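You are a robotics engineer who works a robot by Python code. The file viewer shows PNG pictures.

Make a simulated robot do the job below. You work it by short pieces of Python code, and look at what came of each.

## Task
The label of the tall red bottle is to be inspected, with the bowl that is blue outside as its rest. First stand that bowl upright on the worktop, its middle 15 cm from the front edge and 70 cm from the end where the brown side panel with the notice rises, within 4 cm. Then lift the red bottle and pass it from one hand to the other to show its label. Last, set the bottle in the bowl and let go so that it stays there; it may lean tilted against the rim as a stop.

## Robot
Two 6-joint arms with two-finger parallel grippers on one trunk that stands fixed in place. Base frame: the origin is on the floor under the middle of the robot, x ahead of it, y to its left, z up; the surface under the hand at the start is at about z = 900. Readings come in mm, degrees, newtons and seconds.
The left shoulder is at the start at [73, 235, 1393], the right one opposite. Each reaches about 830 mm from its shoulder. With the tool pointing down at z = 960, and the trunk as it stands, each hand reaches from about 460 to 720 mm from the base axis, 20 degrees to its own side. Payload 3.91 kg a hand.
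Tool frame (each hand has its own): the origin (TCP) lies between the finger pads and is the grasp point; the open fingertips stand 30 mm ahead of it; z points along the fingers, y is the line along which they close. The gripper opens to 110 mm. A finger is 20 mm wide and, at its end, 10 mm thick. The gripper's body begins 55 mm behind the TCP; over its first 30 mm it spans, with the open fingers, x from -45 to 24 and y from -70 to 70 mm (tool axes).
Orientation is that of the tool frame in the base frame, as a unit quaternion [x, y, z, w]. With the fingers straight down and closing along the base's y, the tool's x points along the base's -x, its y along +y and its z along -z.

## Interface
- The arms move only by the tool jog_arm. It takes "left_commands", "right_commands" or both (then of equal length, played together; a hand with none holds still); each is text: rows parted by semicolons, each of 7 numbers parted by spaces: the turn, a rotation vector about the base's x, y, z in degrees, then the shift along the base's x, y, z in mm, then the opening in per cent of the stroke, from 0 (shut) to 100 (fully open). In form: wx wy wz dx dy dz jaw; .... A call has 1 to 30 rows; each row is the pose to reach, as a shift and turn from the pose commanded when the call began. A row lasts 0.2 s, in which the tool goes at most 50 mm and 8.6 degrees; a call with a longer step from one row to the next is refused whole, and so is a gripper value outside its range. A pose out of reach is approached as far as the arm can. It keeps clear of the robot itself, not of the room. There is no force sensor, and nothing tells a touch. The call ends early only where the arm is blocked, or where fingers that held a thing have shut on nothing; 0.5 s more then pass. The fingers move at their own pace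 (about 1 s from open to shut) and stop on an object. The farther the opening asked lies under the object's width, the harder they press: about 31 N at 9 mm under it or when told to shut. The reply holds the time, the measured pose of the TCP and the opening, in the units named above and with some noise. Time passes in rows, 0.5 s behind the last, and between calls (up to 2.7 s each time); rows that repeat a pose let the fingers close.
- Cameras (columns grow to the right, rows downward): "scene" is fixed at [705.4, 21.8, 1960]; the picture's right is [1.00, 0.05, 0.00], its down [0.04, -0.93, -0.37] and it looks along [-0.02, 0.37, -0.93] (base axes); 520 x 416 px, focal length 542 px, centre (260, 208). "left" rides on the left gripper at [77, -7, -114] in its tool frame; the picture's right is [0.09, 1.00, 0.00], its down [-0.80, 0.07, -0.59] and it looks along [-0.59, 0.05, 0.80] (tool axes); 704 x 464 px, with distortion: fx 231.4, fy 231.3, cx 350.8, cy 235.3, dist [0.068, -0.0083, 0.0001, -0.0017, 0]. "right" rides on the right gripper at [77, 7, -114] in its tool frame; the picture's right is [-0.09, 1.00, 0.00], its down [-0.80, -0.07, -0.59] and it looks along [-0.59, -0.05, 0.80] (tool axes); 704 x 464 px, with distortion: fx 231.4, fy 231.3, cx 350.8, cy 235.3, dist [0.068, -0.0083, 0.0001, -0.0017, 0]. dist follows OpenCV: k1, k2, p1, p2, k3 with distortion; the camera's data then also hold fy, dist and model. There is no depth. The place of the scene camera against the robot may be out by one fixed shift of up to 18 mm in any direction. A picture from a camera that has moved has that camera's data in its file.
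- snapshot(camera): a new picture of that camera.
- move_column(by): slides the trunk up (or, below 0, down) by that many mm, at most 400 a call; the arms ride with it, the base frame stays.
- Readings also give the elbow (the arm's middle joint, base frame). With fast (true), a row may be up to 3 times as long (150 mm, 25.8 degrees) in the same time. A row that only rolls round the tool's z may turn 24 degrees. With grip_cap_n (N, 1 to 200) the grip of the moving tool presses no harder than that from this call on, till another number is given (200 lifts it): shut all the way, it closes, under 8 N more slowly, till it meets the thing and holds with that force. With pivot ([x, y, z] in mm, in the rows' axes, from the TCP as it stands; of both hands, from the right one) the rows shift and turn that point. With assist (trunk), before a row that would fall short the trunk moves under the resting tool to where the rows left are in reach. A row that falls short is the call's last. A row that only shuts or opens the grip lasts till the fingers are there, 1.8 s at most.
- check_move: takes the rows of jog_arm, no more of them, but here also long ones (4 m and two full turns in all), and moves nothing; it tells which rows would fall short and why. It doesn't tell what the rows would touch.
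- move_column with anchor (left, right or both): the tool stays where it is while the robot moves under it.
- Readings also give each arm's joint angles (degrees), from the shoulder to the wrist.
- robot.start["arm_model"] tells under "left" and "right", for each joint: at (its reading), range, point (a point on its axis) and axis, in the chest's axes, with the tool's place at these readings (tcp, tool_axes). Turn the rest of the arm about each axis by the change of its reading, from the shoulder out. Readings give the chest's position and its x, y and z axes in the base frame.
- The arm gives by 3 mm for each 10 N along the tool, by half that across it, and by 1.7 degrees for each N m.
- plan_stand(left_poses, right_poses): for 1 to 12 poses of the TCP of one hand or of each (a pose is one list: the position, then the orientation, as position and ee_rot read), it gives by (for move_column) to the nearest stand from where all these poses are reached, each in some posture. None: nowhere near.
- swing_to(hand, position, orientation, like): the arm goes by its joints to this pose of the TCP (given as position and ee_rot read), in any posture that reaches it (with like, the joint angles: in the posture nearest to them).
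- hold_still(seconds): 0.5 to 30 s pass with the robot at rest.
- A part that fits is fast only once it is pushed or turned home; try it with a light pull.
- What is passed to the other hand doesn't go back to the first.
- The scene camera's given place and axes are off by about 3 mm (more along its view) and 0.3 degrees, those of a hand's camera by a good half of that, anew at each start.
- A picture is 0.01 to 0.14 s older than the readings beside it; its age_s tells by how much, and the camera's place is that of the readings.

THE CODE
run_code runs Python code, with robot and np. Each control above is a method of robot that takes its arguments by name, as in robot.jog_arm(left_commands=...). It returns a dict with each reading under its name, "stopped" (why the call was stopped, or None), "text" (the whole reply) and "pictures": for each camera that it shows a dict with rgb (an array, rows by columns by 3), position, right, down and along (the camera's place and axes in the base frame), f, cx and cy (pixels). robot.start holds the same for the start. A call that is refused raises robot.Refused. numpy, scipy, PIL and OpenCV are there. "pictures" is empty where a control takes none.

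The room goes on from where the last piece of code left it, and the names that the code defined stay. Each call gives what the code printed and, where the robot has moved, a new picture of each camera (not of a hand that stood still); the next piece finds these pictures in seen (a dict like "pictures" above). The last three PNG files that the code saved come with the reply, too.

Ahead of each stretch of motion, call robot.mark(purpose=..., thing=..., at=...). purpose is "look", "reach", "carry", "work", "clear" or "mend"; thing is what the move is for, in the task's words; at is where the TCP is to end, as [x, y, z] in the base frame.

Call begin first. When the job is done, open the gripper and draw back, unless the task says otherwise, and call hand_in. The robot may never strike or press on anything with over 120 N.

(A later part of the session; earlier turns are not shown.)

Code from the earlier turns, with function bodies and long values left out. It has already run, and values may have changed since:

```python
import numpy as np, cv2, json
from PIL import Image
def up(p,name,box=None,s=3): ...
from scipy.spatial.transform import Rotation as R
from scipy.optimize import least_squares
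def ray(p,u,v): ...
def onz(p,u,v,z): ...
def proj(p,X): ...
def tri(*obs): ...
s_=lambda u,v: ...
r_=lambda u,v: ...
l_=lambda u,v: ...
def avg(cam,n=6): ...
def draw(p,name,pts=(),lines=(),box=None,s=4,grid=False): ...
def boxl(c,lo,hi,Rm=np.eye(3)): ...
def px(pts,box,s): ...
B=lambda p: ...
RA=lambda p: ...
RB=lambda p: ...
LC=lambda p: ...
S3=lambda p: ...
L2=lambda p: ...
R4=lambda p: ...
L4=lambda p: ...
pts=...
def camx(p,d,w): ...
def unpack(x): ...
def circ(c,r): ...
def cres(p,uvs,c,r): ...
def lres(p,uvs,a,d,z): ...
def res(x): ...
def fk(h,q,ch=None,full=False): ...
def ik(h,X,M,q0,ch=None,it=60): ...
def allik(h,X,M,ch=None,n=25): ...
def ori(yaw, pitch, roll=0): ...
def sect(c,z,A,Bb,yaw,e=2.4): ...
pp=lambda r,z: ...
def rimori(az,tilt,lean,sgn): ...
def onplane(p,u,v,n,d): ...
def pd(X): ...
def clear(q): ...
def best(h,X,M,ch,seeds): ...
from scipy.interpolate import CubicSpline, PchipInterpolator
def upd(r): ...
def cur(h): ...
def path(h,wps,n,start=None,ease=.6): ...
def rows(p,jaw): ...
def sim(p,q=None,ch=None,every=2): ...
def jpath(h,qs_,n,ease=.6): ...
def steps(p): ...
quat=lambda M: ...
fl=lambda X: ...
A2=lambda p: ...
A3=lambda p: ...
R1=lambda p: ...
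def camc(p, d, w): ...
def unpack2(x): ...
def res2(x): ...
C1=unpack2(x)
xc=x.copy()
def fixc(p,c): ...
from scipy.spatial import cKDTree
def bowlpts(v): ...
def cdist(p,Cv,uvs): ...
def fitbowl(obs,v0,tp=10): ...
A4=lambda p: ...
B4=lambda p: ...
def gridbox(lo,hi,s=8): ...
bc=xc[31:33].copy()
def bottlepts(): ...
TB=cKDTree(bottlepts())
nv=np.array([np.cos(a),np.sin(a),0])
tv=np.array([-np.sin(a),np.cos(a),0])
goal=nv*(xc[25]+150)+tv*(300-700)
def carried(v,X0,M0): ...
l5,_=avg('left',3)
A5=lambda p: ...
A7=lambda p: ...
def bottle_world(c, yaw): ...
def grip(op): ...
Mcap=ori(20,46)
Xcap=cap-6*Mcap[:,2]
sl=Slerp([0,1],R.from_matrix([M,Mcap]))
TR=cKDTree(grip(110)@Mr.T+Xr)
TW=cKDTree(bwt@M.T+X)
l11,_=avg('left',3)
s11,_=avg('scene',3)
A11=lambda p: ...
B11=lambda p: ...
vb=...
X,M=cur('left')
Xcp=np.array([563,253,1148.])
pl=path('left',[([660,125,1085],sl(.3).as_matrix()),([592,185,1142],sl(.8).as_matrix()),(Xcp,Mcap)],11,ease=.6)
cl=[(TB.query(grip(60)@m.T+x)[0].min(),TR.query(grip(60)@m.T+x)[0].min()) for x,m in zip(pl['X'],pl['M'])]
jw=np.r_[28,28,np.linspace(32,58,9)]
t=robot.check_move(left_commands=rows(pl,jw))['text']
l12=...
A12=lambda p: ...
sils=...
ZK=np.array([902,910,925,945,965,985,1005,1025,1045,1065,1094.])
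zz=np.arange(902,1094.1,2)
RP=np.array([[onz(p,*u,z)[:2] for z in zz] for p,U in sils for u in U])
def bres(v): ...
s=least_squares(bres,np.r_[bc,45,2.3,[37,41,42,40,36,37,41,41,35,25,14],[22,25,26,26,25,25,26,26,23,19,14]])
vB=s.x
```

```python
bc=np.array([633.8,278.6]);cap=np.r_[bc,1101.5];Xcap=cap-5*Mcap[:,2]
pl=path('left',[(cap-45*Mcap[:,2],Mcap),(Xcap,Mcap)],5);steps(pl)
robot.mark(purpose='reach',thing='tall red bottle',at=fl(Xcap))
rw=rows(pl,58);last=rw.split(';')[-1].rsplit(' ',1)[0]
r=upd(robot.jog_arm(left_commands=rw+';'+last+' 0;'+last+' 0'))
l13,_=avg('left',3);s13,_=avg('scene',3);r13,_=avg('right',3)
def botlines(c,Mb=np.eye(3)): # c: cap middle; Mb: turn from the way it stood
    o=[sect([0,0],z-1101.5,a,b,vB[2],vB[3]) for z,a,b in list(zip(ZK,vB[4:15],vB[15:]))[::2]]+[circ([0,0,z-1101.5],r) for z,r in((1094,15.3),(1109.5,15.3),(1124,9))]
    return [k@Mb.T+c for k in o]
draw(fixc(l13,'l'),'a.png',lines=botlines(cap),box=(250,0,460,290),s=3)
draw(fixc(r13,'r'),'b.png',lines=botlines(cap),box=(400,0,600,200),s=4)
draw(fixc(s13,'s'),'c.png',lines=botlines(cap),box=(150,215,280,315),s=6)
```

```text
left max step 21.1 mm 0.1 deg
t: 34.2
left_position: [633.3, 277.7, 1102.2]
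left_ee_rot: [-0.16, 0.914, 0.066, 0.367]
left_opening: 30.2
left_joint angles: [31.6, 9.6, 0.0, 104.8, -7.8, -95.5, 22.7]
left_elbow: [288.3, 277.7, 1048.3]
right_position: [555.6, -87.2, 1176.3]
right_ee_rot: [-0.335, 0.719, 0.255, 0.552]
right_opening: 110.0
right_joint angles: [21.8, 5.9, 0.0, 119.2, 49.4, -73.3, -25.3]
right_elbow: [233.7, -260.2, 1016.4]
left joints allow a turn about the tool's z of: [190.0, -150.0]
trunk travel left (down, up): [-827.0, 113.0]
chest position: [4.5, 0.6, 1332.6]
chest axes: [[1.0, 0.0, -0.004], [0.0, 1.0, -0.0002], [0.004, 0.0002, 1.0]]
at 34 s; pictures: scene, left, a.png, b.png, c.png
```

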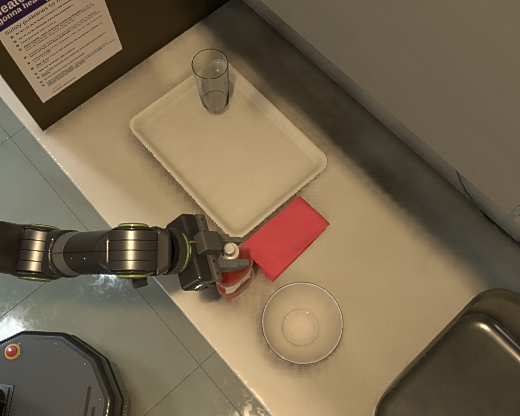

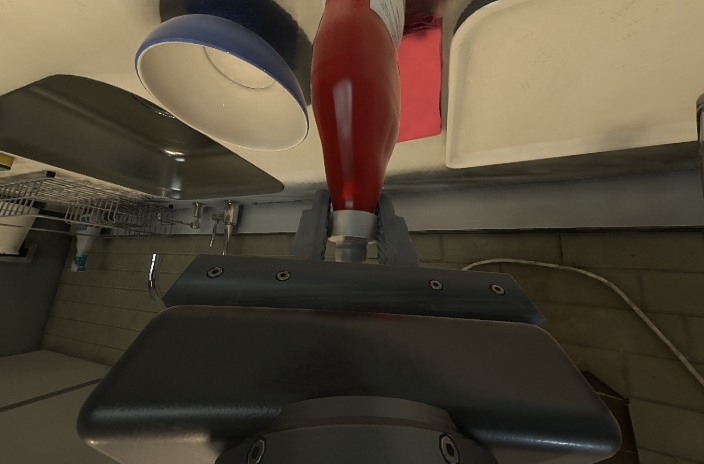

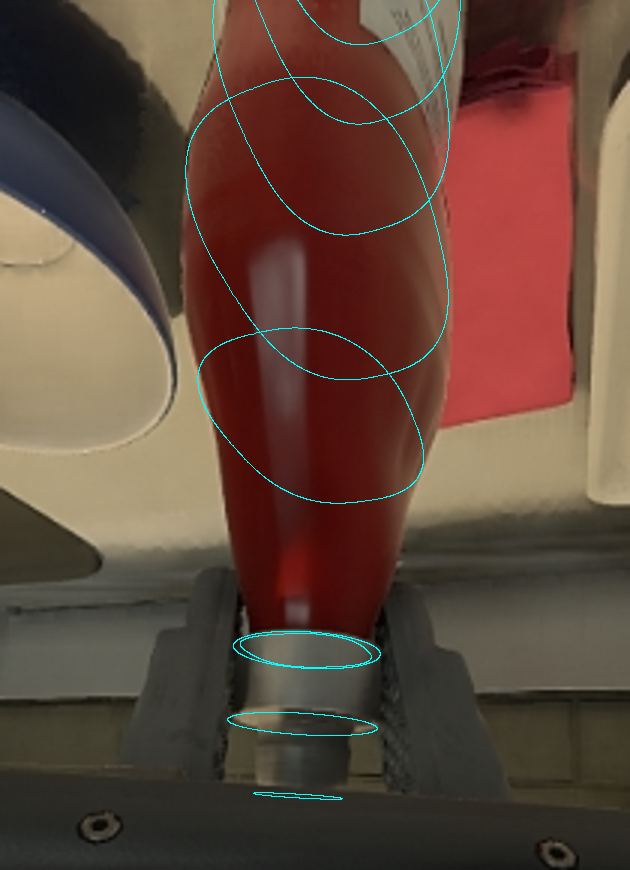

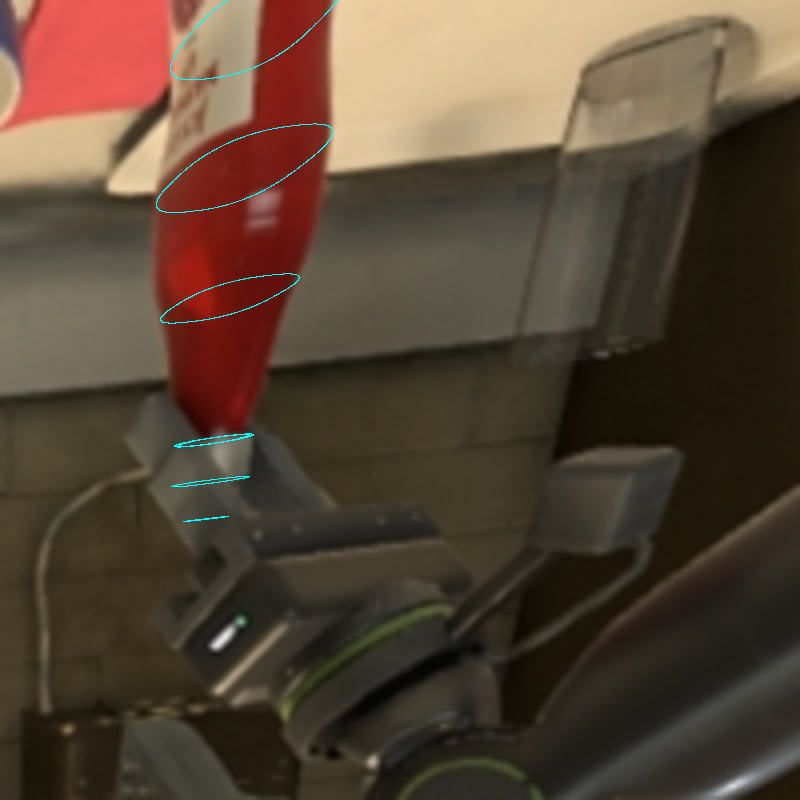

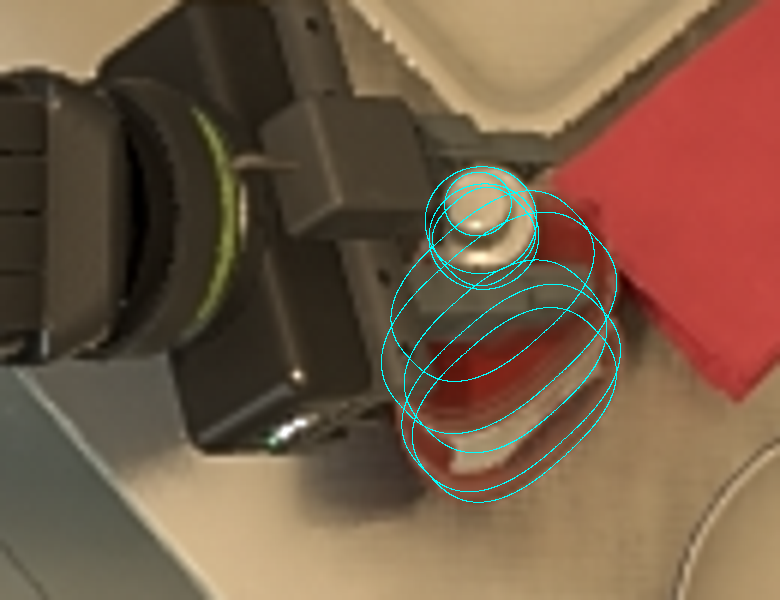

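```python
Xk,Mk=cur('left');capT=(cap-Xk)@Mk
H=np.array([700,105,1250.]);yw=52;Zh=R.from_euler('z',yw-vB[2],degrees=True).as_matrix();MH=Zh@Mk;XH=H-MH@capT
robot.mark(purpose='carry',thing='tall red bottle',at=fl(XH))
pl=path('left',[(Xk+[0,0,28],Mk)],4);sim(pl,every=4)
r=upd(robot.jog_arm(left_commands=rows(pl,0)))
l14,_=avg('left',3)
a=np.hstack([l13['rgb'][0:280,280:430],l14['rgb'][0:280,280:430]]);Image.fromarray(a).resize((1200,1120),Image.BICUBIC).save('a.png')
pl=path('left',[([645,262,1170],Mk),([680,185,1232],MH),(XH,MH)],12,ease=.9);steps(pl);sim(pl)
print([round(TW.query(np.vstack(botlines(x+m@capT,m@Mk.T))[::20])[0].min()) for x,m in zip(pl['X'],pl['M'])])
print(robot.check_move(left_commands=rows(pl,0))['text'])
```

```text
3 [ 633.3  277.7 1130.2] [  34.6   10.9    0.   106.2   -6.6 -100.    22.7] err 0.0 el [ 303.5  279.5 1063.7] panel 349/355
t: 35.2
left_position: [631.9, 278.5, 1131.4]
left_ee_rot: [-0.162, 0.913, 0.065, 0.368]
left_opening: 30.2
left_joint angles: [34.6, 10.9, 0.0, 106.6, -6.5, -100.2, 22.8]
left_elbow: [303.1, 282.4, 1062.3]
right_position: [556.1, -86.8, 1176.1]
right_ee_rot: [-0.335, 0.719, 0.256, 0.552]
right_opening: 110.0
right_joint angles: [21.7, 5.9, 0.0, 119.3, 49.4, -73.3, -25.2]
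right_elbow: [230.8, -263.1, 1017.2]
left joints allow a turn about the tool's z of: [190.0, -150.0]
trunk travel left (down, up): [-827.0, 113.0]
chest position: [6.2, 1.0, 1331.9]
chest axes: [[1.0, 0.0, -0.0049], [0.0, 1.0, -0.0006], [0.0049, 0.0006, 1.0]]
left max step 29.5 mm 2.4 deg
1 [ 637.6  272.3 1149.8] [  37.5   10.7    0.   106.    -6.8 -102.5   22.5] err 0.0 el [ 319.5  275.8 1074. ] panel 358/365
3 [ 651.1  251.9 1183.4] [  43.5    8.5    0.   103.3   -9.5 -106.    22.1] err 0.0 el [ 346.7  256.  1097.2] panel 388/396
5 [ 670.2  211.5 1218.4] [  51.5    2.3    0.    96.5  -18.7 -108.3   24.3] err 0.0 el [ 374.4  209.4 1129.4] panel 442/452
7 [ 686.   165.1 1238.9] [  57.3   -3.2    0.    89.2  -24.6 -107.7   26.8] err 0.0 el [ 386.9  168.8 1155.8] panel 484/495
9 [ 695.8  124.1 1248.7] [  61.3   -7.4    0.    83.1  -27.9 -106.2   29.4] err 0.0 el [ 390.4  139.  1174.4] panel 512/524
11 [ 699.6  104.1 1250.7] [  62.9   -9.4    0.    80.   -29.3 -105.2   31. ] err 0.0 el [ 390.4  125.6 1182.2] panel 524/537
[48, 42, 33, 24, 33, 49, 62, 70, 76, 80, 82, 82]
every row is in reach
at 35 s; pictures: scene, left, a.png
```

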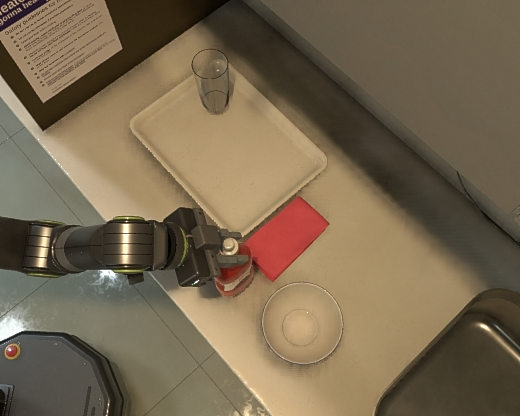

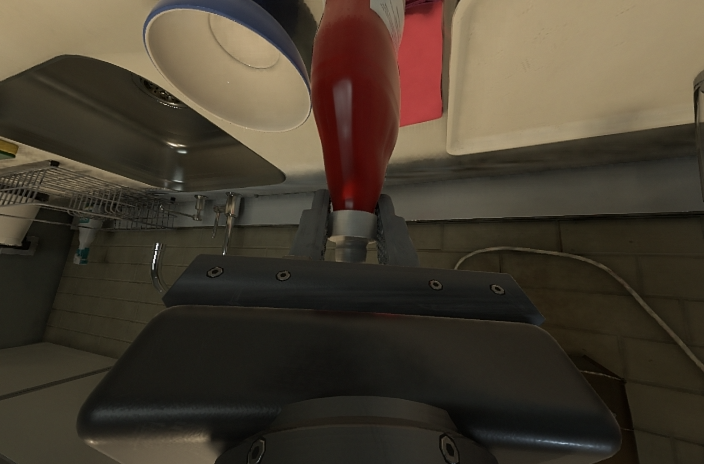

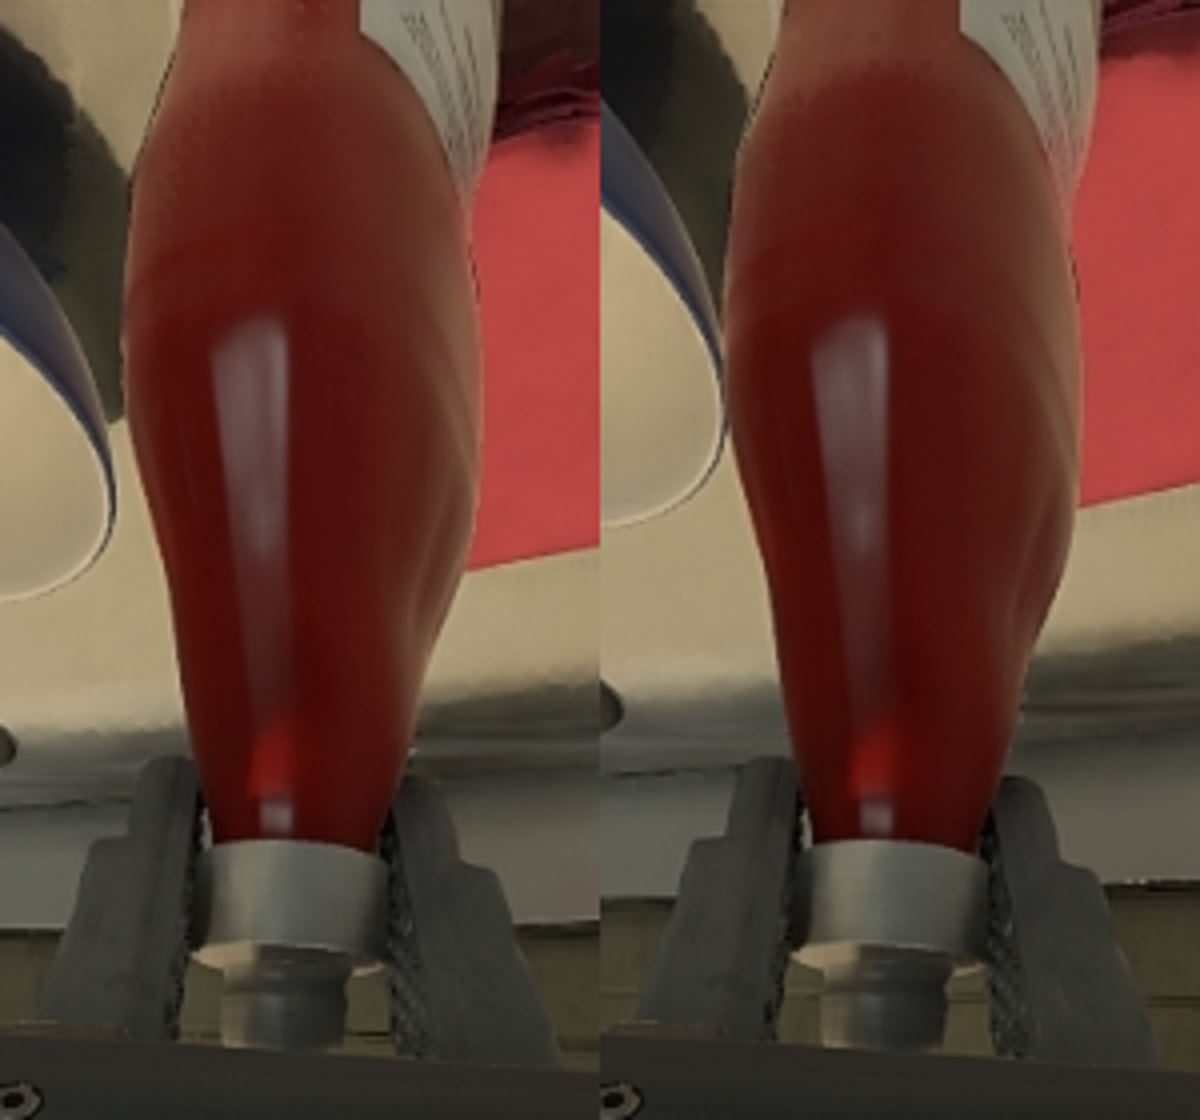

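```python
MR=ori(yw,10);Hb=H+[0,0,1013-1101.5];XR=Hb-5*MR[:,2];XRp=Hb-100*MR[:,2]
pl=path('left',[([640,270,1180],Mk),([675,195,1236],MH),(XH,MH)],12,ease=.9);steps(pl);sim(pl,every=4)
pr=path('right',[(XRp,MR)],12,ease=.9);steps(pr);sim(pr,every=4)
cl=[]
for x,m,x2,m2 in zip(pl['X'],pl['M'],pr['X'],pr['M']):
    bp=np.vstack(botlines(x+m@capT,m@Mk.T))[::20];T=cKDTree(grip(100)@m2.T+x2)
    cl.append([TW.query(bp)[0].min(),T.query(bp)[0].min(),T.query(grip(30)@m.T+x)[0].min()])
print(np.min(cl,0))
jr=np.linspace(100,82,12);jr=np.r_[[100]*4,[82]*8]
t=robot.check_move(left_commands=rows(pl,0),right_commands=rows(pr,jr))['text'];print(t)
if 'every row' in t and np.min(cl)>30:
    r=upd(robot.jog_arm(left_commands=rows(pl,0),right_commands=rows(pr,jr)))
    l15,_=avg('left',3);s15,_=avg('scene',3);r15,_=avg('right',3);X,M=cur('left');BL=botlines(X+M@capT,M@Mk.T)
    draw(fixc(r15,'r'),'b.png',lines=BL,box=(240,0,470,290),s=4)
    draw(fixc(s15,'s'),'c.png',lines=BL,box=(150,280,320,416),s=6)
```

```text
left max step 32.7 mm 2.6 deg
3 [ 644.   264.  1191.2] [  43.5   11.     0.   105.2   -6.9 -107.9   22.4] err 0.0 el [ 347.3  271.2 1099.9] panel 374/383
7 [ 683.6  168.7 1242.8] [  57.5   -2.7    0.    90.   -24.2 -108.5   26.4] err 0.0 el [ 388.1  171.7 1156.7] panel 482/493
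11 [ 699.6  104.1 1250.7] [  62.9   -9.4    0.    80.   -29.3 -105.2   31. ] err 0.0 el [ 390.4  125.6 1182.2] panel 524/537
right max step 16.9 mm 0.7 deg
3 [ 578.3  -56.3 1176.8] [ 24.5   0.1   0.  114.   46.2 -72.2 -29.1] err 0.0 el [ 246.4 -227.8 1020.1] 
7 [ 617.2   -3.1 1178.1] [ 29.6  -7.2   0.  103.1  42.7 -67.  -35.2] err 0.0 el [ 267.  -179.7 1036.8] 
11 [ 639.4   27.4 1178.9] [ 32.9 -10.1   0.   96.   42.1 -62.8 -38.2] err 0.0 el [ 279.7 -160.  1049.3] 
[39.3 51.2 23.7]
every row is in reach
at 35 s; pictures: scene
```

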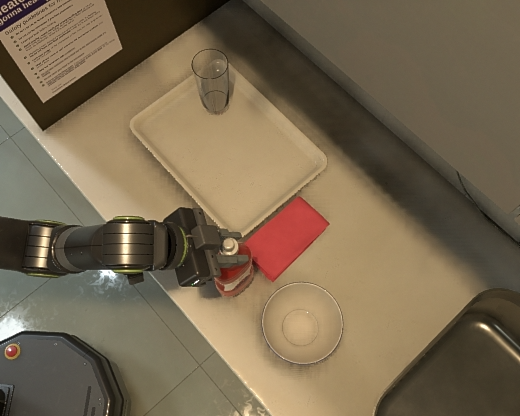

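```python
hv=np.array([np.cos(np.radians(yw)),np.sin(np.radians(yw)),0]);XRp=Hb-100*hv
pr=path('right',[(XRp,MR)],12,ease=.9);steps(pr)
cl=[]
for x,m,x2,m2 in zip(pl['X'],pl['M'],pr['X'],pr['M']):
    bp=np.vstack(botlines(x+m@capT,m@Mk.T))[::20];T=cKDTree(grip(100)@m2.T+x2)
    cl.append([TW.query(bp)[0].min(),T.query(bp)[0].min(),T.query(grip(30)@m.T+x)[0].min()])
print(np.min(cl,0))
t=robot.check_move(left_commands=rows(pl,0),right_commands=rows(pr,jr))['text'];print(t)
if 'every row' in t and np.min(cl)>30:
    r=upd(robot.jog_arm(left_commands=rows(pl,0),right_commands=rows(pr,jr)))
    l15,_=avg('left',3);s15,_=avg('scene',3);r15,_=avg('right',3);X,M=cur('left');BL=botlines(X+M@capT,M@Mk.T)
    draw(fixc(r15,'r'),'b.png',lines=BL,box=(240,0,470,290),s=4)
    draw(fixc(s15,'s'),'c.png',lines=BL,box=(150,280,320,416),s=6)
```

```text
right max step 16.8 mm 0.7 deg
[39.3 50.  37.9]
every row is in reach
t: 38.7
left_position: [698.7, 104.5, 1249.6]
left_ee_rot: [-0.208, 0.904, 0.086, 0.364]
left_opening: 30.2
left_joint angles: [62.4, -9.6, 0.0, 80.8, -29.9, -105.1, 30.7]
left_elbow: [390.1, 125.7, 1180.4]
right_position: [636.1, 25.3, 1162.1]
right_ee_rot: [-0.336, 0.689, 0.28, 0.578]
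right_opening: 89.8
right_joint angles: [30.9, -10.6, 0.0, 95.9, 42.6, -61.9, -40.7]
right_elbow: [269.6, -157.5, 1044.0]
left joints allow a turn about the tool's z of: [200.0, -140.0]
right joints allow a turn about the tool's z of: [210.0, -130.0]
trunk travel left (down, up): [-827.0, 113.0]
chest position: [7.4, 0.4, 1332.1]
chest axes: [[1.0, 0.0, -0.0056], [0.0, 1.0, 0.0], [0.0056, 0.0, 1.0]]
at 39 s; pictures: scene, right, left, b.png, c.png
```

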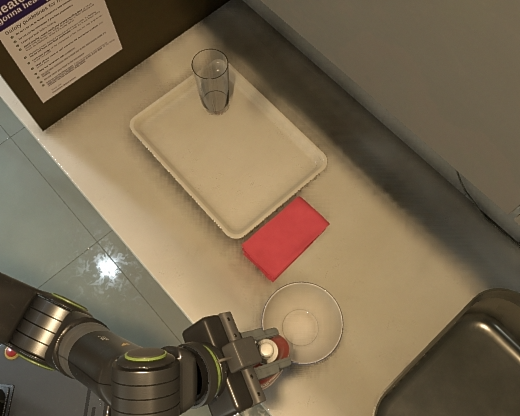

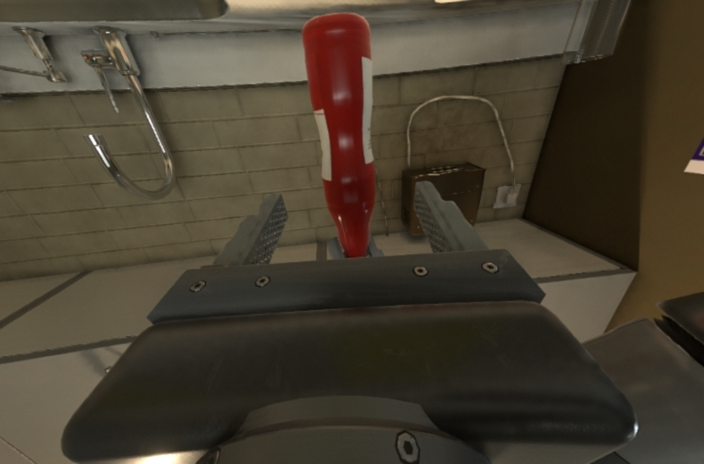

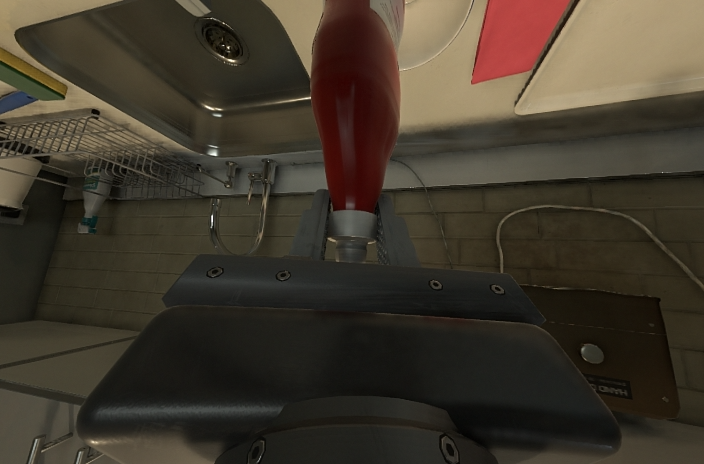

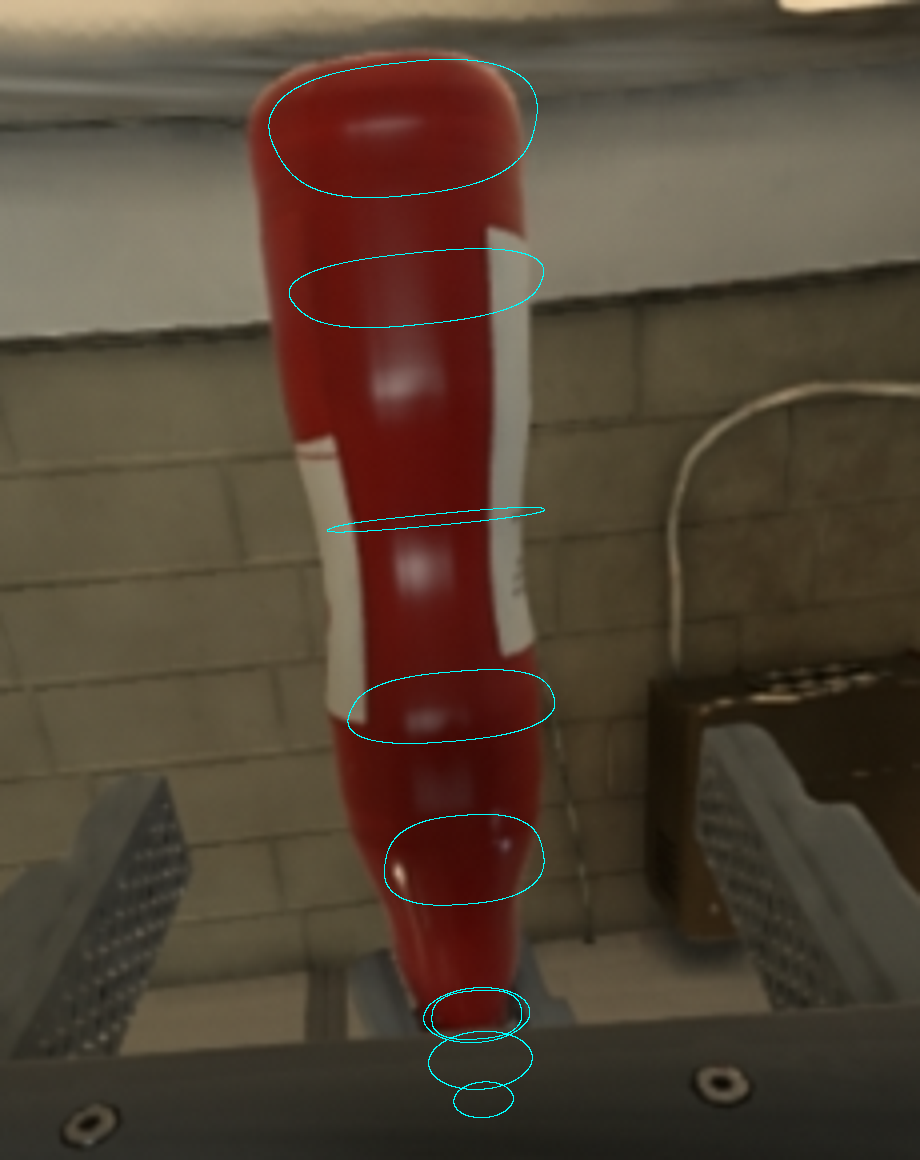

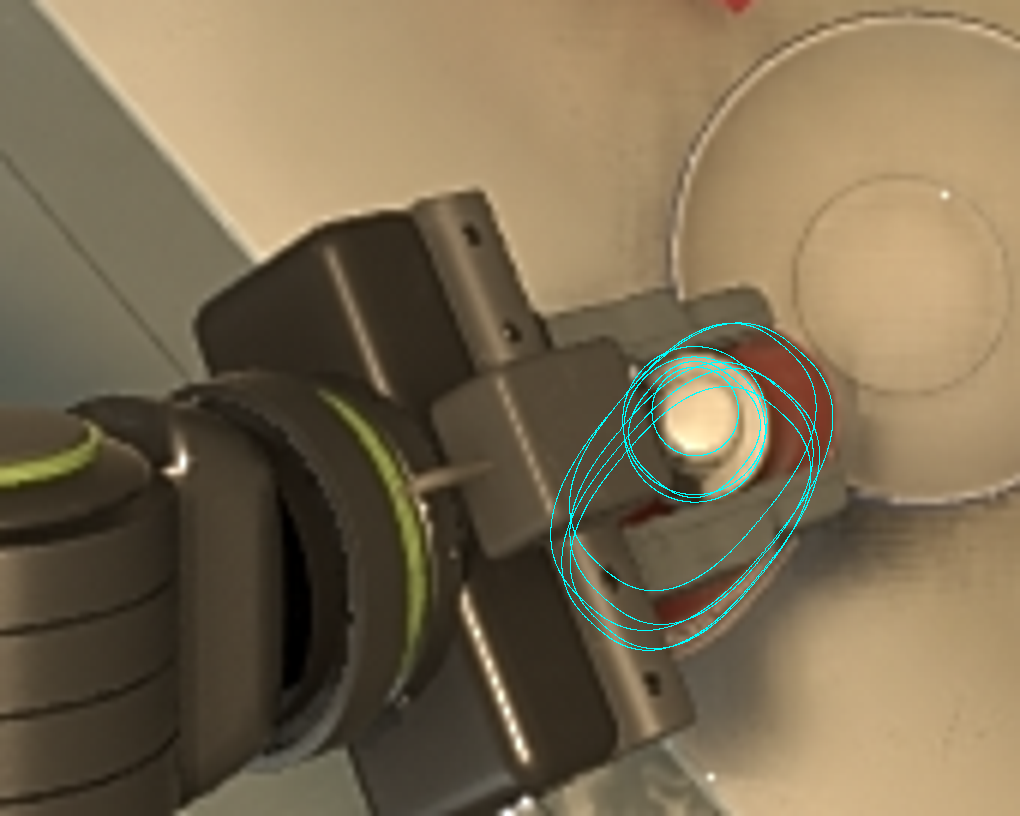

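```python
Xr,Mr=cur('right');X,M=cur('left');cH=X+M@capT
d=(cH-Xr)@hv;print('axis ahead by',d,'side',(cH-Xr)@Mr[:,1])
XR=Xr+hv*(d-4)-2.4*Mr[:,1];XR[2]=cH[2]-88.5
pr=path('right',[(XR,Mr)],5,ease=.8);steps(pr);sim(pr,every=5)
rw=rows(pr,82);last=rw.split(';')[-1].rsplit(' ',1)[0]
t=robot.check_move(right_commands=rw)['text'];print(t)
if 'every row' in t:
    robot.mark(purpose='reach',thing='tall red bottle',at=fl(XR))
    r=upd(robot.jog_arm(right_commands=rw+';'+last+' 0;'+last+' 0'))
    l16,_=avg('left',3);s16,_=avg('scene',3);r16,_=avg('right',3);X,M=cur('left');BL=botlines(X+M@capT,M@Mk.T)
    draw(fixc(r16,'r'),'b.png',lines=BL,box=(240,0,470,290),s=3)
    draw(fixc(l16,'l'),'c.png',lines=BL,box=(200,0,500,290),s=3)
```

```text
axis ahead by 101.94695310280342 side -0.2945689461918556
right max step 27.1 mm 0.0 deg
4 [ 698.3  101.  1160.4] [ 43.  -14.4   0.   73.4  41.8 -49.4 -45. ] err 0.0 el [ 317.6 -126.1 1090.2] 
every row is in reach
t: 41.8
left_position: [699.1, 104.3, 1250.1]
left_ee_rot: [-0.209, 0.904, 0.084, 0.363]
left_opening: 30.2
left_joint angles: [62.6, -9.5, 0.0, 80.7, -29.5, -105.4, 30.9]
left_elbow: [387.6, 126.5, 1181.3]
right_position: [698.2, 102.0, 1158.2]
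right_ee_rot: [-0.336, 0.69, 0.281, 0.576]
right_opening: 49.5
right_joint angles: [43.1, -14.4, 0.0, 73.4, 41.4, -49.6, -44.4]
right_elbow: [316.7, -120.1, 1091.9]
right joints allow a turn about the tool's z of: [210.0, -120.0]
trunk travel left (down, up): [-827.0, 113.0]
chest position: [7.8, 0.8, 1332.1]
chest axes: [[1.0, 0.0, -0.0059], [0.0, 1.0, -0.0003], [0.0059, 0.0003, 1.0]]
at 42 s; pictures: scene, right, b.png, c.png
```

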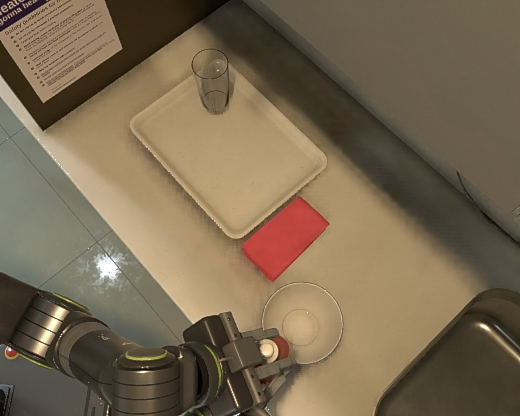

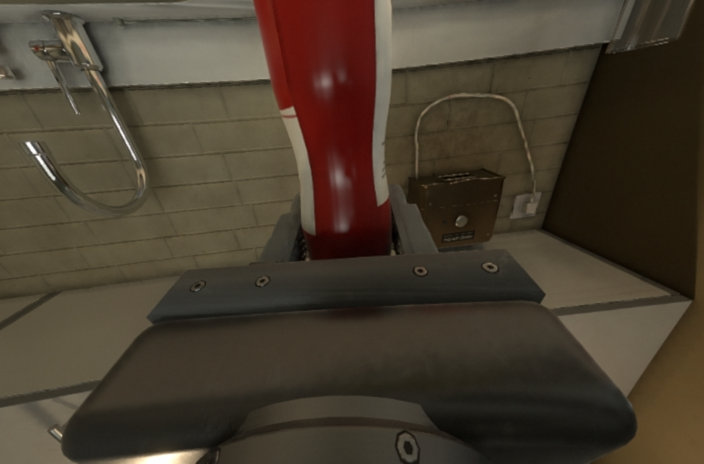

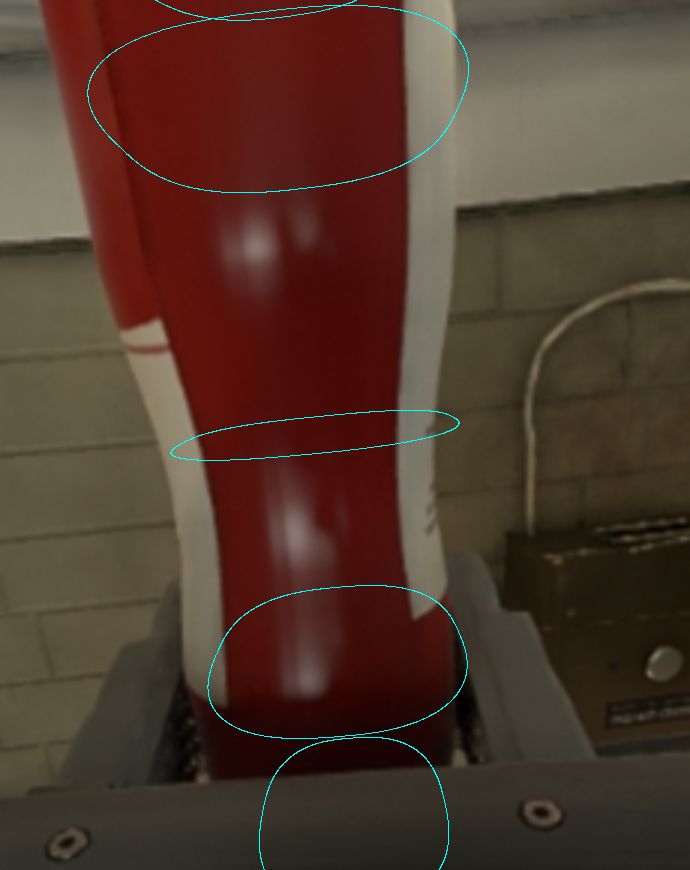

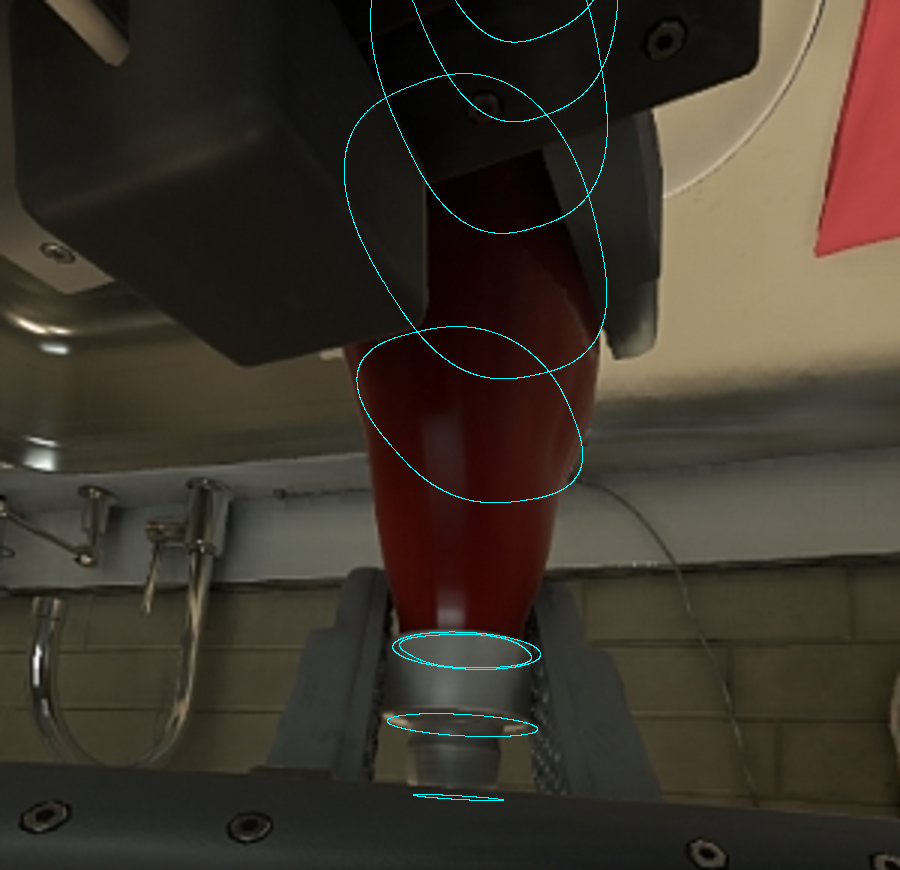

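```python
X,M=cur('left');Xr,Mr=cur('right');cH=X+M@capT;MbH=M@Mk.T
capR=(cH-Xr)@Mr;MbR=Mr.T@MbH;print('cap in right tool',capR)
pl=path('left',[(X-30*M[:,2],M),([640,85,1295],ori(22,40)),([595,180,1292],ori(5,36)),([570,340,1270],ori(-12,38))],13,ease=.8);steps(pl);sim(pl,every=1)
T=cKDTree(grip(50)@Mr.T+Xr);T2=cKDTree(np.vstack(BL)[::10])
cl=[(T.query(grip(58)@m.T+x)[0].min(),T2.query(grip(58)@m.T+x)[0].min()) for x,m in zip(pl['X'],pl['M'])];print(np.array(cl).T)
t=robot.check_move(left_commands=rows(pl,53))['text'];print(t)
if 'every row' in t and np.min(cl,0)[0]>25 and np.min(cl,0)[1]>10:
    robot.mark(purpose='clear',thing='tall red bottle',at=fl(pl['X'][-1]))
    r=upd(robot.jog_arm(left_commands='0 0 0 0 0 0 53;'+rows(pl,53)))
    def BLr():
        x,m=cur('right');return botlines(x+m@capR,m@MbR)
    l17,_=avg('left',3);s17,_=avg('scene',3);r17,_=avg('right',3)
    draw(fixc(l17,'l'),'a.png',lines=BLr(),box=(0,0,352,300),s=4)
    draw(fixc(r17,'r'),'b.png',lines=BLr(),box=(240,0,470,290),s=3)
    draw(fixc(s17,'s'),'c.png',lines=BLr(),box=(200,280,350,416),s=6)
```

```text
cap in right tool [-90.3   1.  -13. ]
left max step 44.2 mm 6.7 deg
0 [ 693.5  101.  1258. ] [  63.2  -10.     0.    81.7  -30.1 -106.9   30.4] err 0.0 el [ 391.3  121.4 1183.6] panel 528/540
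1 [ 681.6   95.6 1270.8] [  63.9  -11.     0.    83.9  -31.4 -109.5   29.3] err 0.0 el [ 390.6  114.7 1187.1] panel 534/547
2 [ 660.    88.7 1286.7] [  62.8  -14.     0.    89.9  -36.  -110.8   24.8] err 0.0 el [ 380.7   99.3 1181. ] panel 544/558
3 [ 636.4   85.6 1295. ] [  59.5  -17.8    0.    98.2  -40.3 -109.2   17.9] err 0.0 el [ 362.7   83.  1165.3] panel 553/568
4 [ 618.4  107.3 1294.4] [  55.7  -16.1    0.   107.4  -36.  -110.1   10.9] err 0.0 el [ 357.    96.6 1146.9] panel 538/553
5 [ 603.3  148.8 1293.2] [  52.5   -7.4    0.   116.6  -22.7 -114.4    7.3] err 0.0 el [ 366.   149.9 1130.8] panel 492/505
6 [ 592.9  188.3 1291.5] [  50.4    4.3    0.   122.    -5.5 -115.    10.5] err 13.6 el [ 373.7  222.1 1125.7] panel 429/441
7 [ 584.8  223.  1288.6] [  48.    16.2    0.   124.6   11.7 -115.    16.7] err 9.5 el [ 368.2  296.5 1128.8] panel 361/372
8 [ 578.1  256.1 1284.5] [  44.7   28.3    0.   125.5   27.3 -111.5   22.3] err 0.0 el [ 347.6  369.  1138.8] panel 289/299
9 [ 573.5  286.1 1279.8] [  41.1   39.     0.   124.8   39.2 -103.5   25.2] err 0.0 el [ 317.8  428.6 1154.3] panel 224/232
10 [ 571.   311.2 1275.4] [ 37.8  47.3   0.  123.1  47.3 -95.7  25.5] err 0.0 el [ 288.5  470.1 1171.2] panel 173/180
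11 [ 570.1  329.8 1272. ] [ 35.3  52.8   0.  121.4  52.5 -89.9  24.6] err 0.0 el [ 266.7  494.7 1185. ] panel 140/145
12 [ 570.  340. 1270.] [ 33.9  55.5   0.  120.2  55.1 -86.9  23.6] err 0.0 el [ 255.4  506.  1192.7] panel 125/129
[[ 36.6  36.   41.   46.8  47.5  62.5  79.6  97.7 121.8 146.4 168.3 184.9 193. ]
 [ 12.6  12.9  21.1  36.5  40.4  51.2  72.5  98.5 126.1 152.  173.9 190.1 199. ]]
left hand would fall short: row 7, 8 (row 7: joint 5 at its end (1 is at the shoulder); short by 20.0 mm and 3.0 degrees; another posture of the arm reaches the last pose; with assist the robot looks for a place from which the rows are in reach)
at 42 s; pictures: scene
```

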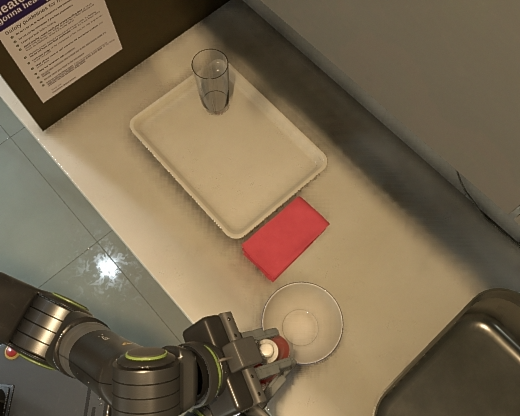

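```python
pl=path('left',[(X-30*M[:,2],M),([643,88,1293],ori(22,39)),([603,185,1280],ori(5,30)),([580,335,1240],ori(-12,38))],13,ease=.8);steps(pl);sim(pl,every=1)
cl=[(T.query(grip(58)@m.T+x)[0].min(),T2.query(grip(58)@m.T+x)[0].min()) for x,m in zip(pl['X'],pl['M'])];print(np.array(cl).T)
t=robot.check_move(left_commands=rows(pl,53))['text'];print(t)
def BLr():
    x,m=cur('right');return botlines(x+m@capR,m@MbR)
if 'every row' in t and np.min(cl,0)[0]>25 and np.min(cl,0)[1]>10:
    robot.mark(purpose='clear',thing='tall red bottle',at=fl(pl['X'][-1]))
    r=upd(robot.jog_arm(left_commands='0 0 0 0 0 0 53;'+rows(pl,53)))
    l17,_=avg('left',3);s17,_=avg('scene',3);r17,_=avg('right',3)
    draw(fixc(l17,'l'),'a.png',lines=BLr(),box=(0,0,352,320),s=4)
    draw(fixc(r17,'r'),'b.png',lines=BLr(),box=(240,0,470,290),s=3)
    draw(fixc(s17,'s'),'c.png',lines=BLr(),box=(200,280,350,416),s=6)
```

```text
left max step 41.5 mm 7.0 deg
0 [ 693.3  100.8 1258.2] [  63.2  -10.     0.    81.7  -30.1 -106.9   30.4] err 0.0 el [ 391.2  121.2 1183.7] panel 528/541
1 [ 681.6   95.5 1270.8] [  63.9  -11.     0.    83.9  -31.4 -109.5   29.3] err 0.0 el [ 390.5  114.6 1187.1] panel 534/547
2 [ 661.2   90.5 1285.4] [  62.6  -13.8    0.    90.   -35.9 -110.4   24.8] err 0.0 el [ 380.6  100.7 1179.9] panel 543/557
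3 [ 640.1   88.5 1292.9] [  58.7  -17.7    0.    98.3  -40.6 -107.3   17.9] err 0.0 el [ 360.8   84.1 1161.6] panel 551/566
4 [ 624.7  108.1 1290.6] [  53.7  -17.3    0.   107.5  -37.8 -104.9   10.9] err 0.0 el [ 348.3   92.5 1138.6] panel 539/554
5 [ 612.   147.3 1285.6] [  48.9  -10.3    0.   116.9  -26.3 -105.6    6.4] err 0.0 el [ 348.2  137.5 1114.3] panel 497/510
6 [ 602.5  186.9 1279.7] [  45.6    0.9    0.   122.7  -10.5 -107.7    8.2] err 0.0 el [ 351.8  208.  1100.8] panel 433/444
7 [ 595.   220.5 1272.9] [  42.9   12.6    0.   125.3    5.2 -107.6   13.2] err 0.0 el [ 346.6  281.1 1099.6] panel 364/374
8 [ 588.7  252.8 1264.9] [  39.7   24.5    0.   126.    20.1 -103.6   18.6] err 0.0 el [ 328.6  353.6 1107.9] panel 292/301
9 [ 584.2  282.1 1256.7] [ 36.5  35.    0.  125.   32.2 -97.4  21.8] err 0.0 el [ 303.3  413.2 1123.6] panel 228/235
10 [ 581.5  306.7 1249.2] [ 33.8  42.9   0.  122.9  41.1 -91.6  22.4] err 0.0 el [ 279.5  454.3 1141.4] panel 181/186
11 [ 580.3  325.  1243.3] [ 32.1  48.    0.  120.6  47.  -87.7  21.5] err 0.0 el [ 263.   478.2 1155.6] panel 152/155
12 [ 580.  335. 1240.] [ 31.3  50.5   0.  119.2  50.1 -85.9  20.6] err 0.0 el [ 255.   488.9 1163.4] panel 138/141
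[[ 36.5  36.   40.1  46.2  45.8  53.4  72.2  86.7 109.1 133.5 153.2 164.4 170.9]
 [ 12.5  12.9  18.8  31.7  33.2  40.2  60.4  86.6 114.8 141.7 163.  176.9 184.7]]
every row is in reach
t: 46.5
left_position: [581.7, 333.3, 1239.5]
left_ee_rot: [0.094, 0.893, -0.047, 0.437]
left_opening: 58.1
left_joint angles: [31.9, 49.7, 0.0, 119.2, 49.6, -86.6, 20.4]
left_elbow: [258.2, 488.3, 1159.0]
right_position: [697.8, 102.5, 1158.2]
right_ee_rot: [-0.337, 0.691, 0.28, 0.575]
right_opening: 49.5
right_joint angles: [43.2, -14.2, 0.0, 73.2, 41.8, -49.4, -44.6]
right_elbow: [318.7, -122.9, 1092.1]
left joints allow a turn about the tool's z of: [190.0, -150.0]
trunk travel left (down, up): [-827.0, 113.0]
chest position: [6.7, 3.2, 1331.9]
chest axes: [[1.0, 0.0, -0.0052], [0.0, 1.0, -0.0021], [0.0052, 0.0021, 1.0]]
at 46 s; pictures: scene, left, a.png, b.png, c.png
```

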